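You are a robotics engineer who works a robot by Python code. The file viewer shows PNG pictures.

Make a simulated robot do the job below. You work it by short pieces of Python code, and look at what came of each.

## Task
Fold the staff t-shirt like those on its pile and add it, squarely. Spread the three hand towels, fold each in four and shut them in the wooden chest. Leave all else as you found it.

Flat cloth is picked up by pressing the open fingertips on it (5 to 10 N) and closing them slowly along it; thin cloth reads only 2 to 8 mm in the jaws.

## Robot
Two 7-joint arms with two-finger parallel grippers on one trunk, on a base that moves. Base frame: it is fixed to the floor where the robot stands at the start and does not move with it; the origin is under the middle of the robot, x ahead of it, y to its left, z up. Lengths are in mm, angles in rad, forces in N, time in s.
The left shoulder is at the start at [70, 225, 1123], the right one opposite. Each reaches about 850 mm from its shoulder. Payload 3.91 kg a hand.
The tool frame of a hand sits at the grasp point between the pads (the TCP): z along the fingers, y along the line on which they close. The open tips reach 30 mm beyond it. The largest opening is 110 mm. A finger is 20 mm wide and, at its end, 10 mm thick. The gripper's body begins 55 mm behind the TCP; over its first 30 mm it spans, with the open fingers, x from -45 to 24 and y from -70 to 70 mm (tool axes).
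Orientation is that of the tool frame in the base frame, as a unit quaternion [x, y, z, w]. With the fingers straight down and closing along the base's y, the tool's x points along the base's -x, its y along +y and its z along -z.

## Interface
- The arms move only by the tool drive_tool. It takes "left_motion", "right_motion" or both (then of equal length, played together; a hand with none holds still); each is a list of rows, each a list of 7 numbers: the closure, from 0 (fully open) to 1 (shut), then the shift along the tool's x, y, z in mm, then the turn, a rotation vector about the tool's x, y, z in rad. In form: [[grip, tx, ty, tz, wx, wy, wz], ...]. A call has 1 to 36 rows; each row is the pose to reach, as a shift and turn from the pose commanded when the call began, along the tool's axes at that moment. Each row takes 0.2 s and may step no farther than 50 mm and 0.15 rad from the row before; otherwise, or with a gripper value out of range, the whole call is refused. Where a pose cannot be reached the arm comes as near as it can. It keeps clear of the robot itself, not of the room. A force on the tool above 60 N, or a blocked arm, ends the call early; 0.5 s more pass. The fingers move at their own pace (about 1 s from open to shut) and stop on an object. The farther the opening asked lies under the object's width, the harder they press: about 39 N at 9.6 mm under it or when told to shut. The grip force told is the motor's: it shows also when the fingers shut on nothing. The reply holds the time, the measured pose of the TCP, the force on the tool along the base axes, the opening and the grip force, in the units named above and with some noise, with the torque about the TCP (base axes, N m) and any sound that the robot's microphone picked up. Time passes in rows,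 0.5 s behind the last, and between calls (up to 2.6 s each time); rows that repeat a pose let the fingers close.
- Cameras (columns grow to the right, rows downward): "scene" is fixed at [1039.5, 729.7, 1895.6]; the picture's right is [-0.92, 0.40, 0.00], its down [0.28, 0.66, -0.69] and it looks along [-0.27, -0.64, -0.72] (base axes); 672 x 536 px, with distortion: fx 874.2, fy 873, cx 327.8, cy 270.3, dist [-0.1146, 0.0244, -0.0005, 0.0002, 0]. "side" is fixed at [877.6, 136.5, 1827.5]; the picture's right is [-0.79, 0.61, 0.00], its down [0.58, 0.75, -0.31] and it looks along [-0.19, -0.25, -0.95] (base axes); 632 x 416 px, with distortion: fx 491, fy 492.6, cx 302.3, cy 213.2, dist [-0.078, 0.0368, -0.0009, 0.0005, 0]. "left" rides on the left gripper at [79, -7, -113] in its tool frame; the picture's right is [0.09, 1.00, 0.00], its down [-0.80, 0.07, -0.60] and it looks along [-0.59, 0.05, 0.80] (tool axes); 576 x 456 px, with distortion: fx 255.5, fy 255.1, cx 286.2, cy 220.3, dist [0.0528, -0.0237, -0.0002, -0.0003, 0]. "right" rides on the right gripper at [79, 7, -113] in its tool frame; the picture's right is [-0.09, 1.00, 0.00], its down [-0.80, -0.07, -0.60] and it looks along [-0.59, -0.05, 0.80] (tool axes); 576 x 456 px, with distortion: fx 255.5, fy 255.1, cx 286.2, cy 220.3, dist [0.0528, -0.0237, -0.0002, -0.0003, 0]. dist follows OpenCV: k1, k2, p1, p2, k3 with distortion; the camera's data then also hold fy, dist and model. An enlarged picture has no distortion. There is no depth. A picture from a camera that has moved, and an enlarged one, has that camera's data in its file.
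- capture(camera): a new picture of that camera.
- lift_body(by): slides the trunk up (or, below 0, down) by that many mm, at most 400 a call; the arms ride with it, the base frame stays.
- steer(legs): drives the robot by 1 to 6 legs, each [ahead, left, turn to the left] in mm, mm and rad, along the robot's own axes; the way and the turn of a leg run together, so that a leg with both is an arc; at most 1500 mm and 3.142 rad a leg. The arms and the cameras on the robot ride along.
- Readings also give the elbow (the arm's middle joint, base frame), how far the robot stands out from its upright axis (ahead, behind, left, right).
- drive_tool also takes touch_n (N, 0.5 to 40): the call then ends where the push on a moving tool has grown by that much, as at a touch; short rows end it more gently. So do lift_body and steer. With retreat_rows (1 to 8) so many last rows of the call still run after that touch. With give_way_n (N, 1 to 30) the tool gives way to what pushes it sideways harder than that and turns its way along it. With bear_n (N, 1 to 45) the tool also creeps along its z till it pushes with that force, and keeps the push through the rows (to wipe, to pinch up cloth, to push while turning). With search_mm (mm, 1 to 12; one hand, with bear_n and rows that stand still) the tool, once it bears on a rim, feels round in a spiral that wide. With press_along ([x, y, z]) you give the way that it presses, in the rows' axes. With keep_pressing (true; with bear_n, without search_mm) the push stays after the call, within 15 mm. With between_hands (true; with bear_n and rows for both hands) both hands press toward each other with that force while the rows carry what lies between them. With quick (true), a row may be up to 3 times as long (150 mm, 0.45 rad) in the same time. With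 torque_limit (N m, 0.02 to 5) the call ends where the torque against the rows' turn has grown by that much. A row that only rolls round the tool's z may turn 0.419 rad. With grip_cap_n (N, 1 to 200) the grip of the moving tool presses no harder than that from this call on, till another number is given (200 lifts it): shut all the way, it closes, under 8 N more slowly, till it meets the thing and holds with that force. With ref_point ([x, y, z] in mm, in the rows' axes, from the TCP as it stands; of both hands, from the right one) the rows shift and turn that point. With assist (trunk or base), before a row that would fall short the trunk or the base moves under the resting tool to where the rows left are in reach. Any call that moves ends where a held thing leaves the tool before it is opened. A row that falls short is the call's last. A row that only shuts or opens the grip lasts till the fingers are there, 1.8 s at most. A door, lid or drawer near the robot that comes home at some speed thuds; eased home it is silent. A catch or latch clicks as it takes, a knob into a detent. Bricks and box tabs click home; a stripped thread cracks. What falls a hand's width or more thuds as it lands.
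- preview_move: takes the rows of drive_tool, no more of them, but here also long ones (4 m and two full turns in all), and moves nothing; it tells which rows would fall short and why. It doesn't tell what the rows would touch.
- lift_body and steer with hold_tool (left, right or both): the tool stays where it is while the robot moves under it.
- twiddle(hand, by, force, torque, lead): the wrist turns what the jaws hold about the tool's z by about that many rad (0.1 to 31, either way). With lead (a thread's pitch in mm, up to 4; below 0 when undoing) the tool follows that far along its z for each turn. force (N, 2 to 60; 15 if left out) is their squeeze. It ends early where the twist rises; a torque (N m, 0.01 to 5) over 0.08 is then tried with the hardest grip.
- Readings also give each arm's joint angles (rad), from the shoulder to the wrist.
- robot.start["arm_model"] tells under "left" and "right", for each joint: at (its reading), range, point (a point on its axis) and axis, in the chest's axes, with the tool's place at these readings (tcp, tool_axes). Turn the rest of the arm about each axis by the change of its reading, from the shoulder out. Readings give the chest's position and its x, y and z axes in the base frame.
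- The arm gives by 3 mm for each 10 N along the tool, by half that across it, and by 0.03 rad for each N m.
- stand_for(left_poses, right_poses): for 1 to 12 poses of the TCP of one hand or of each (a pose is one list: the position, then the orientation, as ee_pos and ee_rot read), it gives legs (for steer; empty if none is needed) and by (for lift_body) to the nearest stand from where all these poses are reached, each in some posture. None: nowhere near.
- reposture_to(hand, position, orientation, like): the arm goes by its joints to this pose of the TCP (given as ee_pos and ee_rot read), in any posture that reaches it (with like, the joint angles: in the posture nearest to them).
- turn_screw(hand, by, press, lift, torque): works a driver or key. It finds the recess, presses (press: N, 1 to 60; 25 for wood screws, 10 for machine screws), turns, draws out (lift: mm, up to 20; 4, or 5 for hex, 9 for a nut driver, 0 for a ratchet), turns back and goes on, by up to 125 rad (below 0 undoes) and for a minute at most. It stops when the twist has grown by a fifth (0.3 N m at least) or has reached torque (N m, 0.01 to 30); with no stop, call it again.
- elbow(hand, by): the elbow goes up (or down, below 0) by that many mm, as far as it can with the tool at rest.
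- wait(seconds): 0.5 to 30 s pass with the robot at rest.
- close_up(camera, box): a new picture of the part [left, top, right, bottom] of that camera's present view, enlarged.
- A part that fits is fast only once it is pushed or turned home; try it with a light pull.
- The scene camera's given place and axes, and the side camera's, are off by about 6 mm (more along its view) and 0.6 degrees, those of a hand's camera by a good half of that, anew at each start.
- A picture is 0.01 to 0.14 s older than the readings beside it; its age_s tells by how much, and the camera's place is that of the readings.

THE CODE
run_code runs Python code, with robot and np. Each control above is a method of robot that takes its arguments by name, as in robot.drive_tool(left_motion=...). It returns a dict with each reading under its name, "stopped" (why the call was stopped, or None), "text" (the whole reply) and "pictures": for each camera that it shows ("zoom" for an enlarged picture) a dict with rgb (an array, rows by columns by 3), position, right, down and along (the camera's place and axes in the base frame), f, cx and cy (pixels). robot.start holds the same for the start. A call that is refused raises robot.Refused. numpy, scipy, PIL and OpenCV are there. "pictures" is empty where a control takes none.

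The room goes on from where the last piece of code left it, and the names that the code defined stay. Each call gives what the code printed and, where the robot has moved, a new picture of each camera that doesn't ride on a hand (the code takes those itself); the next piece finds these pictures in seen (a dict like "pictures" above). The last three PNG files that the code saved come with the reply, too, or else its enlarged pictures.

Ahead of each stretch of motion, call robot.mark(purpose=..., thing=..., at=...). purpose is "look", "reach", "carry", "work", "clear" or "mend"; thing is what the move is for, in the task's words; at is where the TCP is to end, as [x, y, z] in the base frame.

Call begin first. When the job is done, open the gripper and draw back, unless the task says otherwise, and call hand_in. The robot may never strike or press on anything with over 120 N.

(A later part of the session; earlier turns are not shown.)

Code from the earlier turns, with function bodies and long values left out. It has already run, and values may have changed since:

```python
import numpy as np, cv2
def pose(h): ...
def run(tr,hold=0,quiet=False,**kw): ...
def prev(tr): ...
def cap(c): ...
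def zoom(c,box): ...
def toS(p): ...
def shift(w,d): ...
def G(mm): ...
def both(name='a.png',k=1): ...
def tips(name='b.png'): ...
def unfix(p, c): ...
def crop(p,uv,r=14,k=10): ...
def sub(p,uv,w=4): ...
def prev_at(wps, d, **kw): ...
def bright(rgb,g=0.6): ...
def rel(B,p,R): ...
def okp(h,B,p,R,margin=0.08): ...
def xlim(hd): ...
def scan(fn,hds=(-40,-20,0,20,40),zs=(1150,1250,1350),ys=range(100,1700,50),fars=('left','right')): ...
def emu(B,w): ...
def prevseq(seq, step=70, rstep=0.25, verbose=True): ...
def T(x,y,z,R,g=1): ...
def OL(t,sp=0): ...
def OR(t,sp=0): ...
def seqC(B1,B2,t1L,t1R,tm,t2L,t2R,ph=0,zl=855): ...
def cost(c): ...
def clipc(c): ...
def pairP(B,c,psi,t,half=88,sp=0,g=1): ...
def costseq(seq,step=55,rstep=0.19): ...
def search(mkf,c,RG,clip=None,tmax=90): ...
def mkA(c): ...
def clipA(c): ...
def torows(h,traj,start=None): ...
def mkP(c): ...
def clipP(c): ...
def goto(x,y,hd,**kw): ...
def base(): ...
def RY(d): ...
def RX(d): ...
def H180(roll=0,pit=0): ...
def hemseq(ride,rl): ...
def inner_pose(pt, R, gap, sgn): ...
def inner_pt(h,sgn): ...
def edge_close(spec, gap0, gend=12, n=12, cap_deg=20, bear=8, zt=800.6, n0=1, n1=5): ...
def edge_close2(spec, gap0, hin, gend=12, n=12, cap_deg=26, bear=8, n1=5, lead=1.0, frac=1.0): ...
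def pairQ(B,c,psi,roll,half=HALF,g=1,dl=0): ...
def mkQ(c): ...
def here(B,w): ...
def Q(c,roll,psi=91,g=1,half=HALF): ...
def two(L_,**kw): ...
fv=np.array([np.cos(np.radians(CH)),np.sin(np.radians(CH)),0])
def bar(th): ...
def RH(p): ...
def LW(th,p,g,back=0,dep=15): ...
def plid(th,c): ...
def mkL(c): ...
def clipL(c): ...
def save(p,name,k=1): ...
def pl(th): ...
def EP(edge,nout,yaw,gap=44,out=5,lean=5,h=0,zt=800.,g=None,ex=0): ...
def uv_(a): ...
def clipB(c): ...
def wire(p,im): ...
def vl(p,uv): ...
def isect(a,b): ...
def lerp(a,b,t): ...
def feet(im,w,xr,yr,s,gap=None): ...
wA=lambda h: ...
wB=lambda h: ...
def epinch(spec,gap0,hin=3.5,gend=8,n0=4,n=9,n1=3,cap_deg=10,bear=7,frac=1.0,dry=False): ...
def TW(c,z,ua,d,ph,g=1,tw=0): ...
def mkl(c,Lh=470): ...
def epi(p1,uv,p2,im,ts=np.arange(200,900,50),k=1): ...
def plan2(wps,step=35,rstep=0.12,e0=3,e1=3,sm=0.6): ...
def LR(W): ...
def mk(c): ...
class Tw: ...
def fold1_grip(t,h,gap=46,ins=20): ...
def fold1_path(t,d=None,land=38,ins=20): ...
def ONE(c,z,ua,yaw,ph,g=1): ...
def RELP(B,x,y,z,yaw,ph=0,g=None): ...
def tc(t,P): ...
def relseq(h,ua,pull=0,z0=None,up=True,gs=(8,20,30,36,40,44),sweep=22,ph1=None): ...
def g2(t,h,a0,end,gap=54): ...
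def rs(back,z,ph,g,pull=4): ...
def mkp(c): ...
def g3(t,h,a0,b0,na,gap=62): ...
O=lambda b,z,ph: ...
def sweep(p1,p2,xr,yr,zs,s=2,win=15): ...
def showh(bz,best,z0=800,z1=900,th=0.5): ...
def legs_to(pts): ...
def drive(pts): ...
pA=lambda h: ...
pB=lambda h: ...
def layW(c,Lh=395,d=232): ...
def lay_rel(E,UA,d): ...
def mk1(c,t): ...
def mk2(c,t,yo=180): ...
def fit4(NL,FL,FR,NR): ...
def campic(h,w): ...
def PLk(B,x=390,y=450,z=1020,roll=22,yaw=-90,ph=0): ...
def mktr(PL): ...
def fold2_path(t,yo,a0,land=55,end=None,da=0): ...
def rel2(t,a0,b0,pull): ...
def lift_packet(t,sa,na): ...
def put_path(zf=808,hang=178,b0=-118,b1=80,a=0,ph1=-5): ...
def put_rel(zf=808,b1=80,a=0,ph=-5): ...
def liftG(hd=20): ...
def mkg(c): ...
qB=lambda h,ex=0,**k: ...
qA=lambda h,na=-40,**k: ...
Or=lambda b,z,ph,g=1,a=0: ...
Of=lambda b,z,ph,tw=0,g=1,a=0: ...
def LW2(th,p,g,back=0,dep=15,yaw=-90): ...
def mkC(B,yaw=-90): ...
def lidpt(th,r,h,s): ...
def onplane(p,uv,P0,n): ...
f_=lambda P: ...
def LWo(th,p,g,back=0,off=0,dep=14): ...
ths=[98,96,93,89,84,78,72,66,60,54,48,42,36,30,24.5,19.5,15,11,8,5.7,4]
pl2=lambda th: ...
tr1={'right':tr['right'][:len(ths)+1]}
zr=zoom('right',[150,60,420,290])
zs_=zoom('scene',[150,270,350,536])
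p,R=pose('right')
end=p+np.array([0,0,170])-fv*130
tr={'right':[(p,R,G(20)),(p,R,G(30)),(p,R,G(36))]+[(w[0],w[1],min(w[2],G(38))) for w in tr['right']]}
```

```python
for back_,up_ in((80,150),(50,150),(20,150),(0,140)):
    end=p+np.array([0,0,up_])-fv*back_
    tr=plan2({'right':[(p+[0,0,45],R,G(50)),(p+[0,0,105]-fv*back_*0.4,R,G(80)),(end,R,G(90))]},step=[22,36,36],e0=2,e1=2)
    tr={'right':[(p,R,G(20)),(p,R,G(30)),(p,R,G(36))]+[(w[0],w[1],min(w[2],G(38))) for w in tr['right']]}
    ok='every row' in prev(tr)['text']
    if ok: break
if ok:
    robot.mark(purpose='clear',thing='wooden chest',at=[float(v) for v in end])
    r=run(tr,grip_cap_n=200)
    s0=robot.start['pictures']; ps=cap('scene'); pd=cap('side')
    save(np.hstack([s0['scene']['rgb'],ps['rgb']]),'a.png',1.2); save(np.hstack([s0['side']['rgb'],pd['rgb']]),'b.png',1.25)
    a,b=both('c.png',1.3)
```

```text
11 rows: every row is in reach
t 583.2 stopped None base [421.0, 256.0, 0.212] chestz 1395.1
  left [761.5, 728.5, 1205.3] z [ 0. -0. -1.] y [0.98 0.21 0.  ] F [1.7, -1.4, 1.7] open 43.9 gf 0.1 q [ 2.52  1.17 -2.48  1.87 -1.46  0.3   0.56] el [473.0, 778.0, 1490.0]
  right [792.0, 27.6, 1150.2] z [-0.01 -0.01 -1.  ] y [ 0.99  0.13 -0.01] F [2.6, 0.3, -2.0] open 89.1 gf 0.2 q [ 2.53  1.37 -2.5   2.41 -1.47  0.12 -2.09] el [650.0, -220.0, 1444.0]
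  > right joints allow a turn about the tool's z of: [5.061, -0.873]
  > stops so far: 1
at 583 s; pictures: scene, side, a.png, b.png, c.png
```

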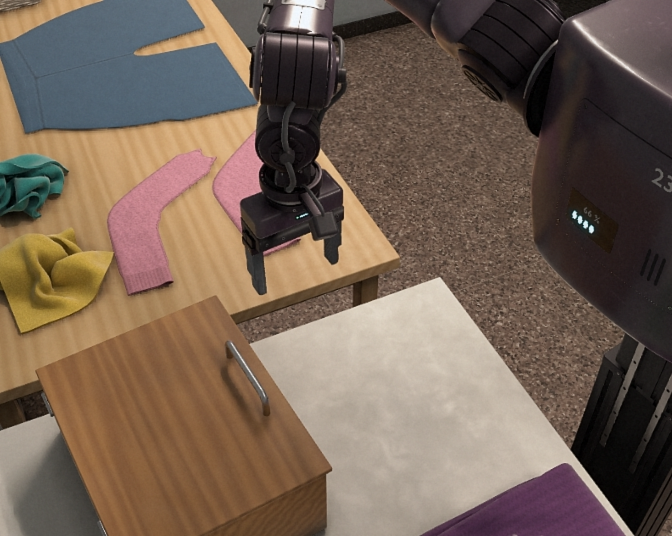

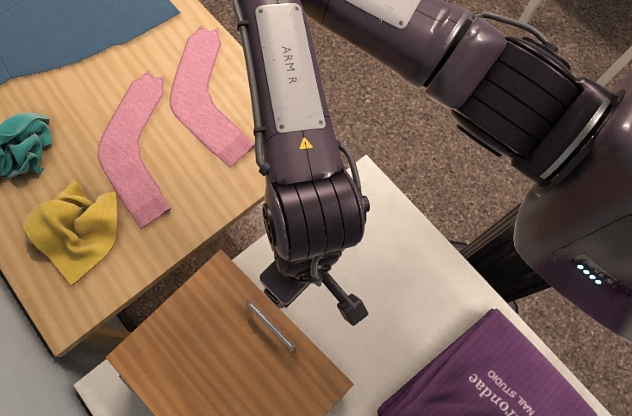

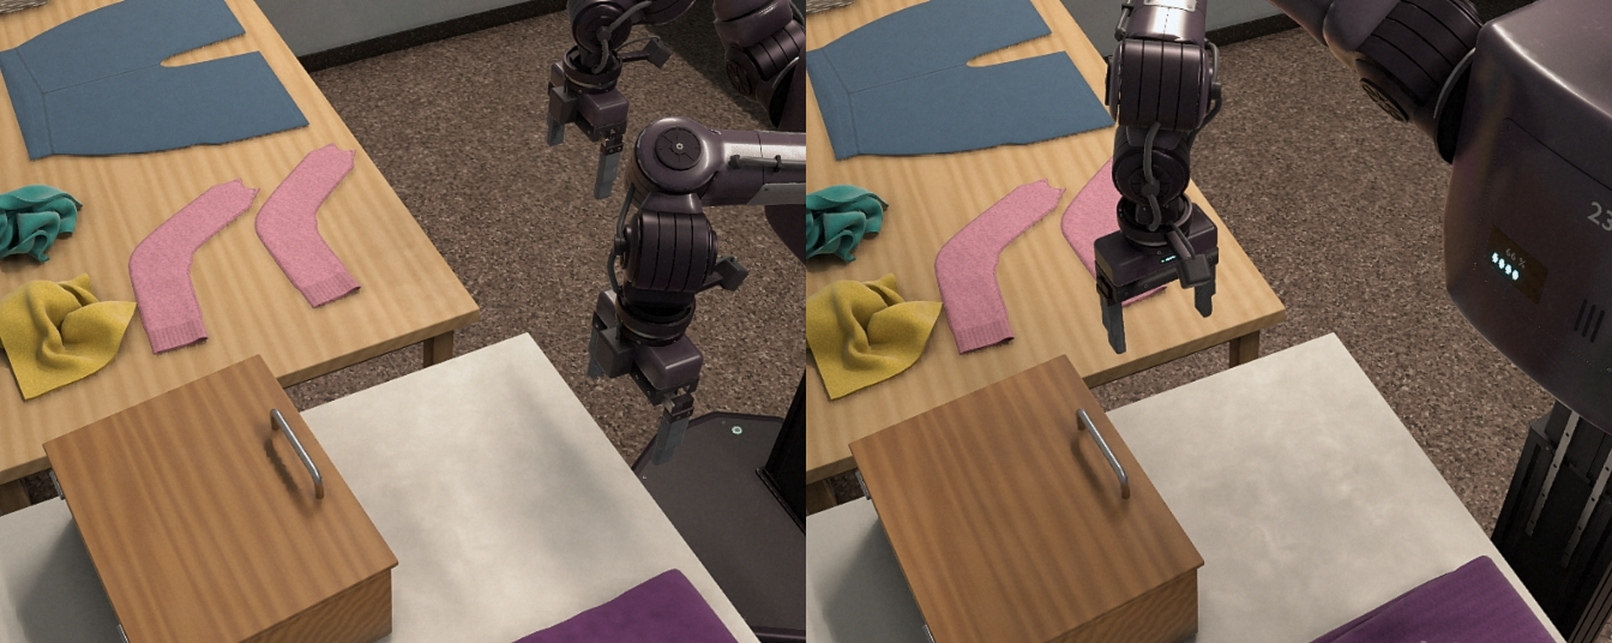

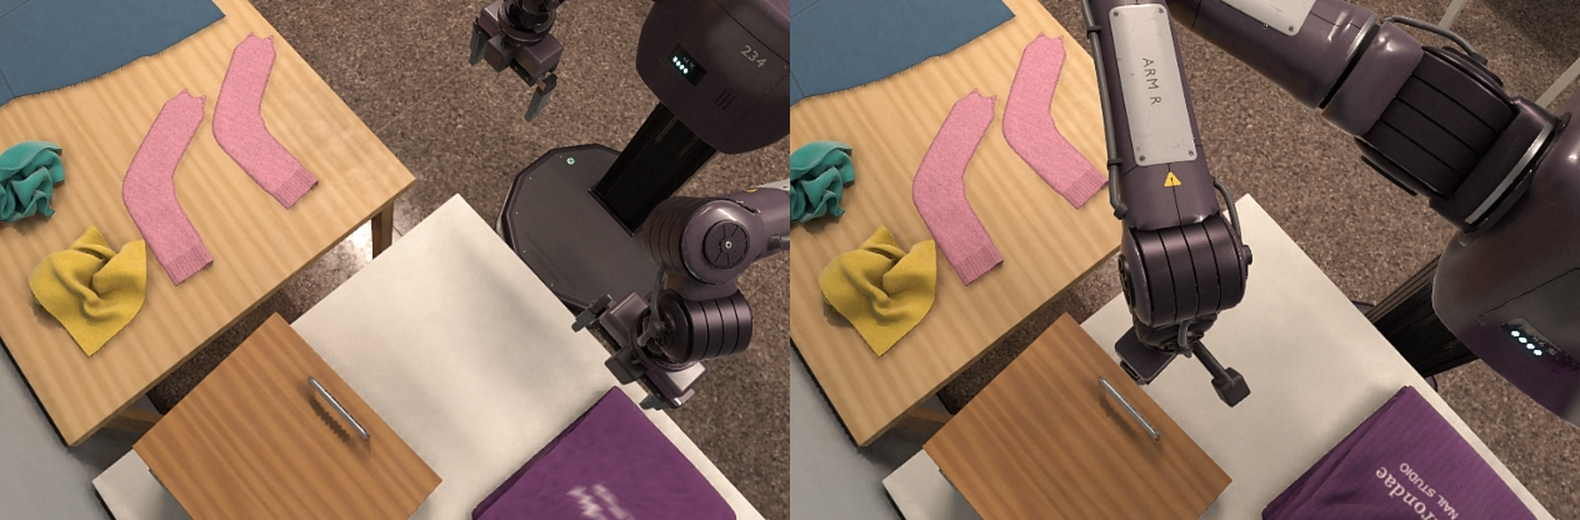

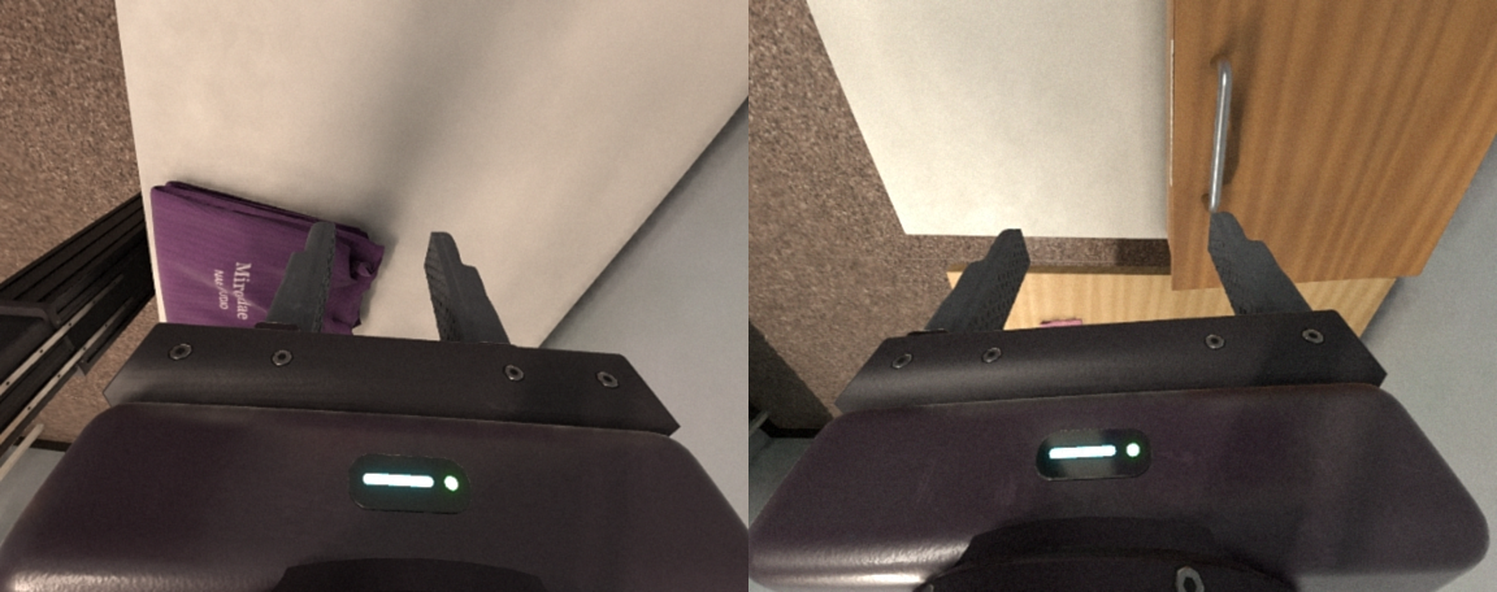

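```python
g=lambda im,b:np.float32(cv2.cvtColor(np.ascontiguousarray(im[b[1]:b[3],b[0]:b[2]]),cv2.COLOR_RGB2GRAY))
for nm,c_,p_,b_ in(('lid front corner','scene',ps,(290,440,350,500)),('lid back corner','scene',ps,(15,345,75,405)),('handle','scene',ps,(215,335,285,425)),('yellow','scene',ps,(0,225,120,340)),('lid side cam','side',pd,(315,350,375,410))):
    A=g(s0[c_]['rgb'],b_);Bq=g(p_['rgb'],b_); w_=cv2.createHanningWindow(A.shape[::-1],cv2.CV_32F)
    print(nm,np.round(cv2.phaseCorrelate(A,Bq,w_)[0],2))
z1=zoom('left',[100,120,320,270]); z2=zoom('side',[365,295,590,416])
save(bright(z1['rgb'],0.7),'a.png',1.7); save(bright(z2['rgb'],0.7),'b.png',1.6)
```

```text
lid front corner [ 0.23 -0.33]
lid back corner [-0.12 -0.05]
handle [-0.07  0.08]
yellow [-0.08 -0.06]
lid side cam [-0.03 -0.07]
at 583 s; pictures: a.png, b.png
```

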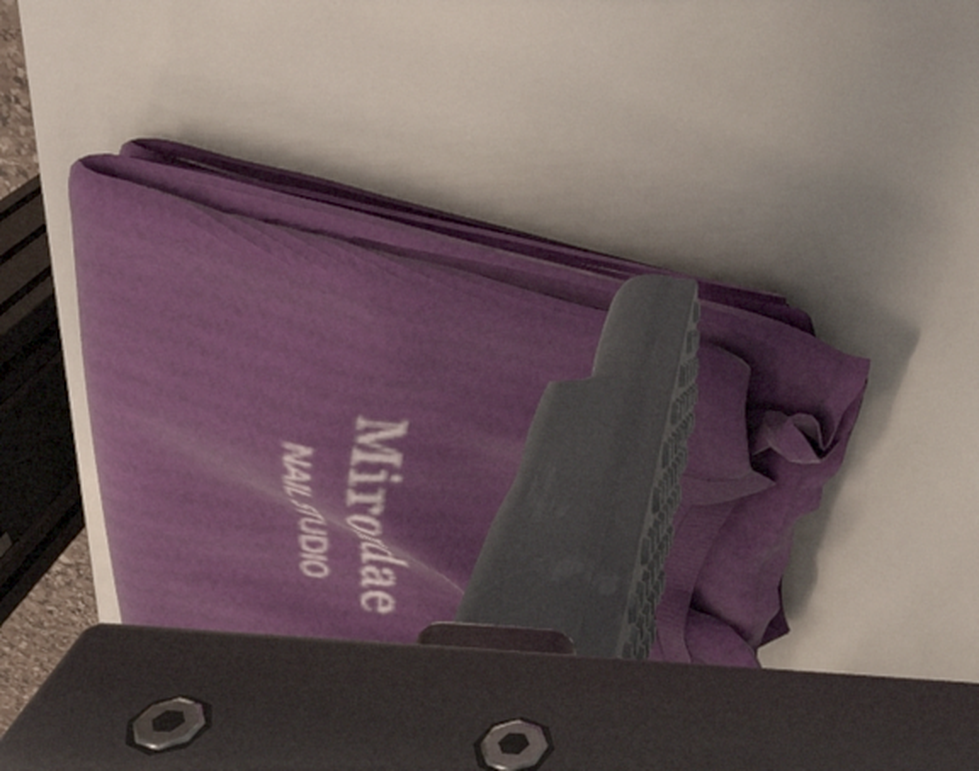

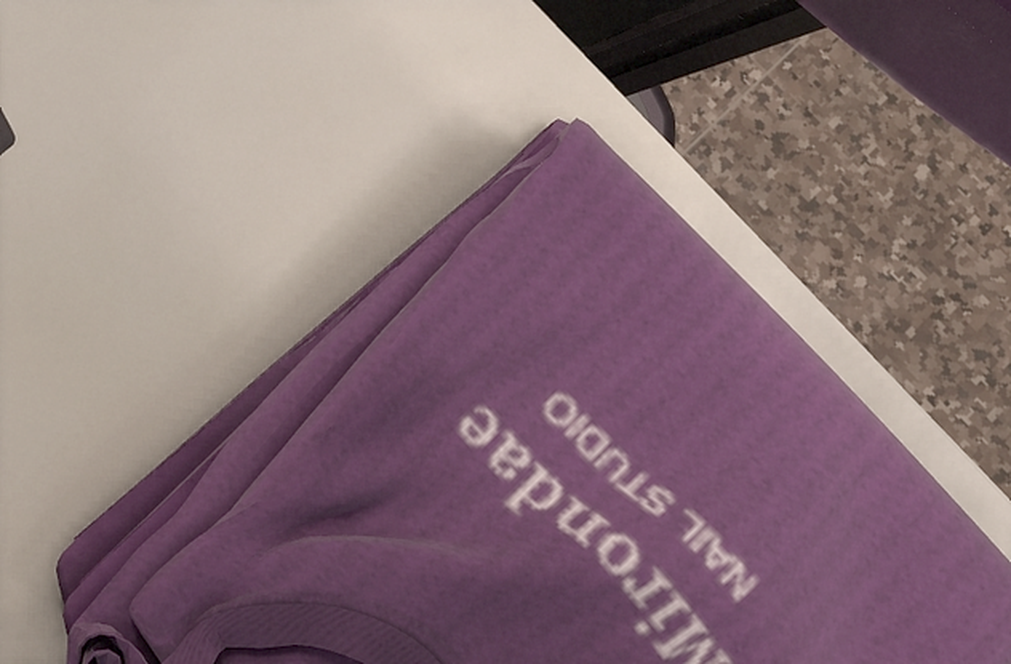

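Request:
hand_in()

```text
Handed in.
```

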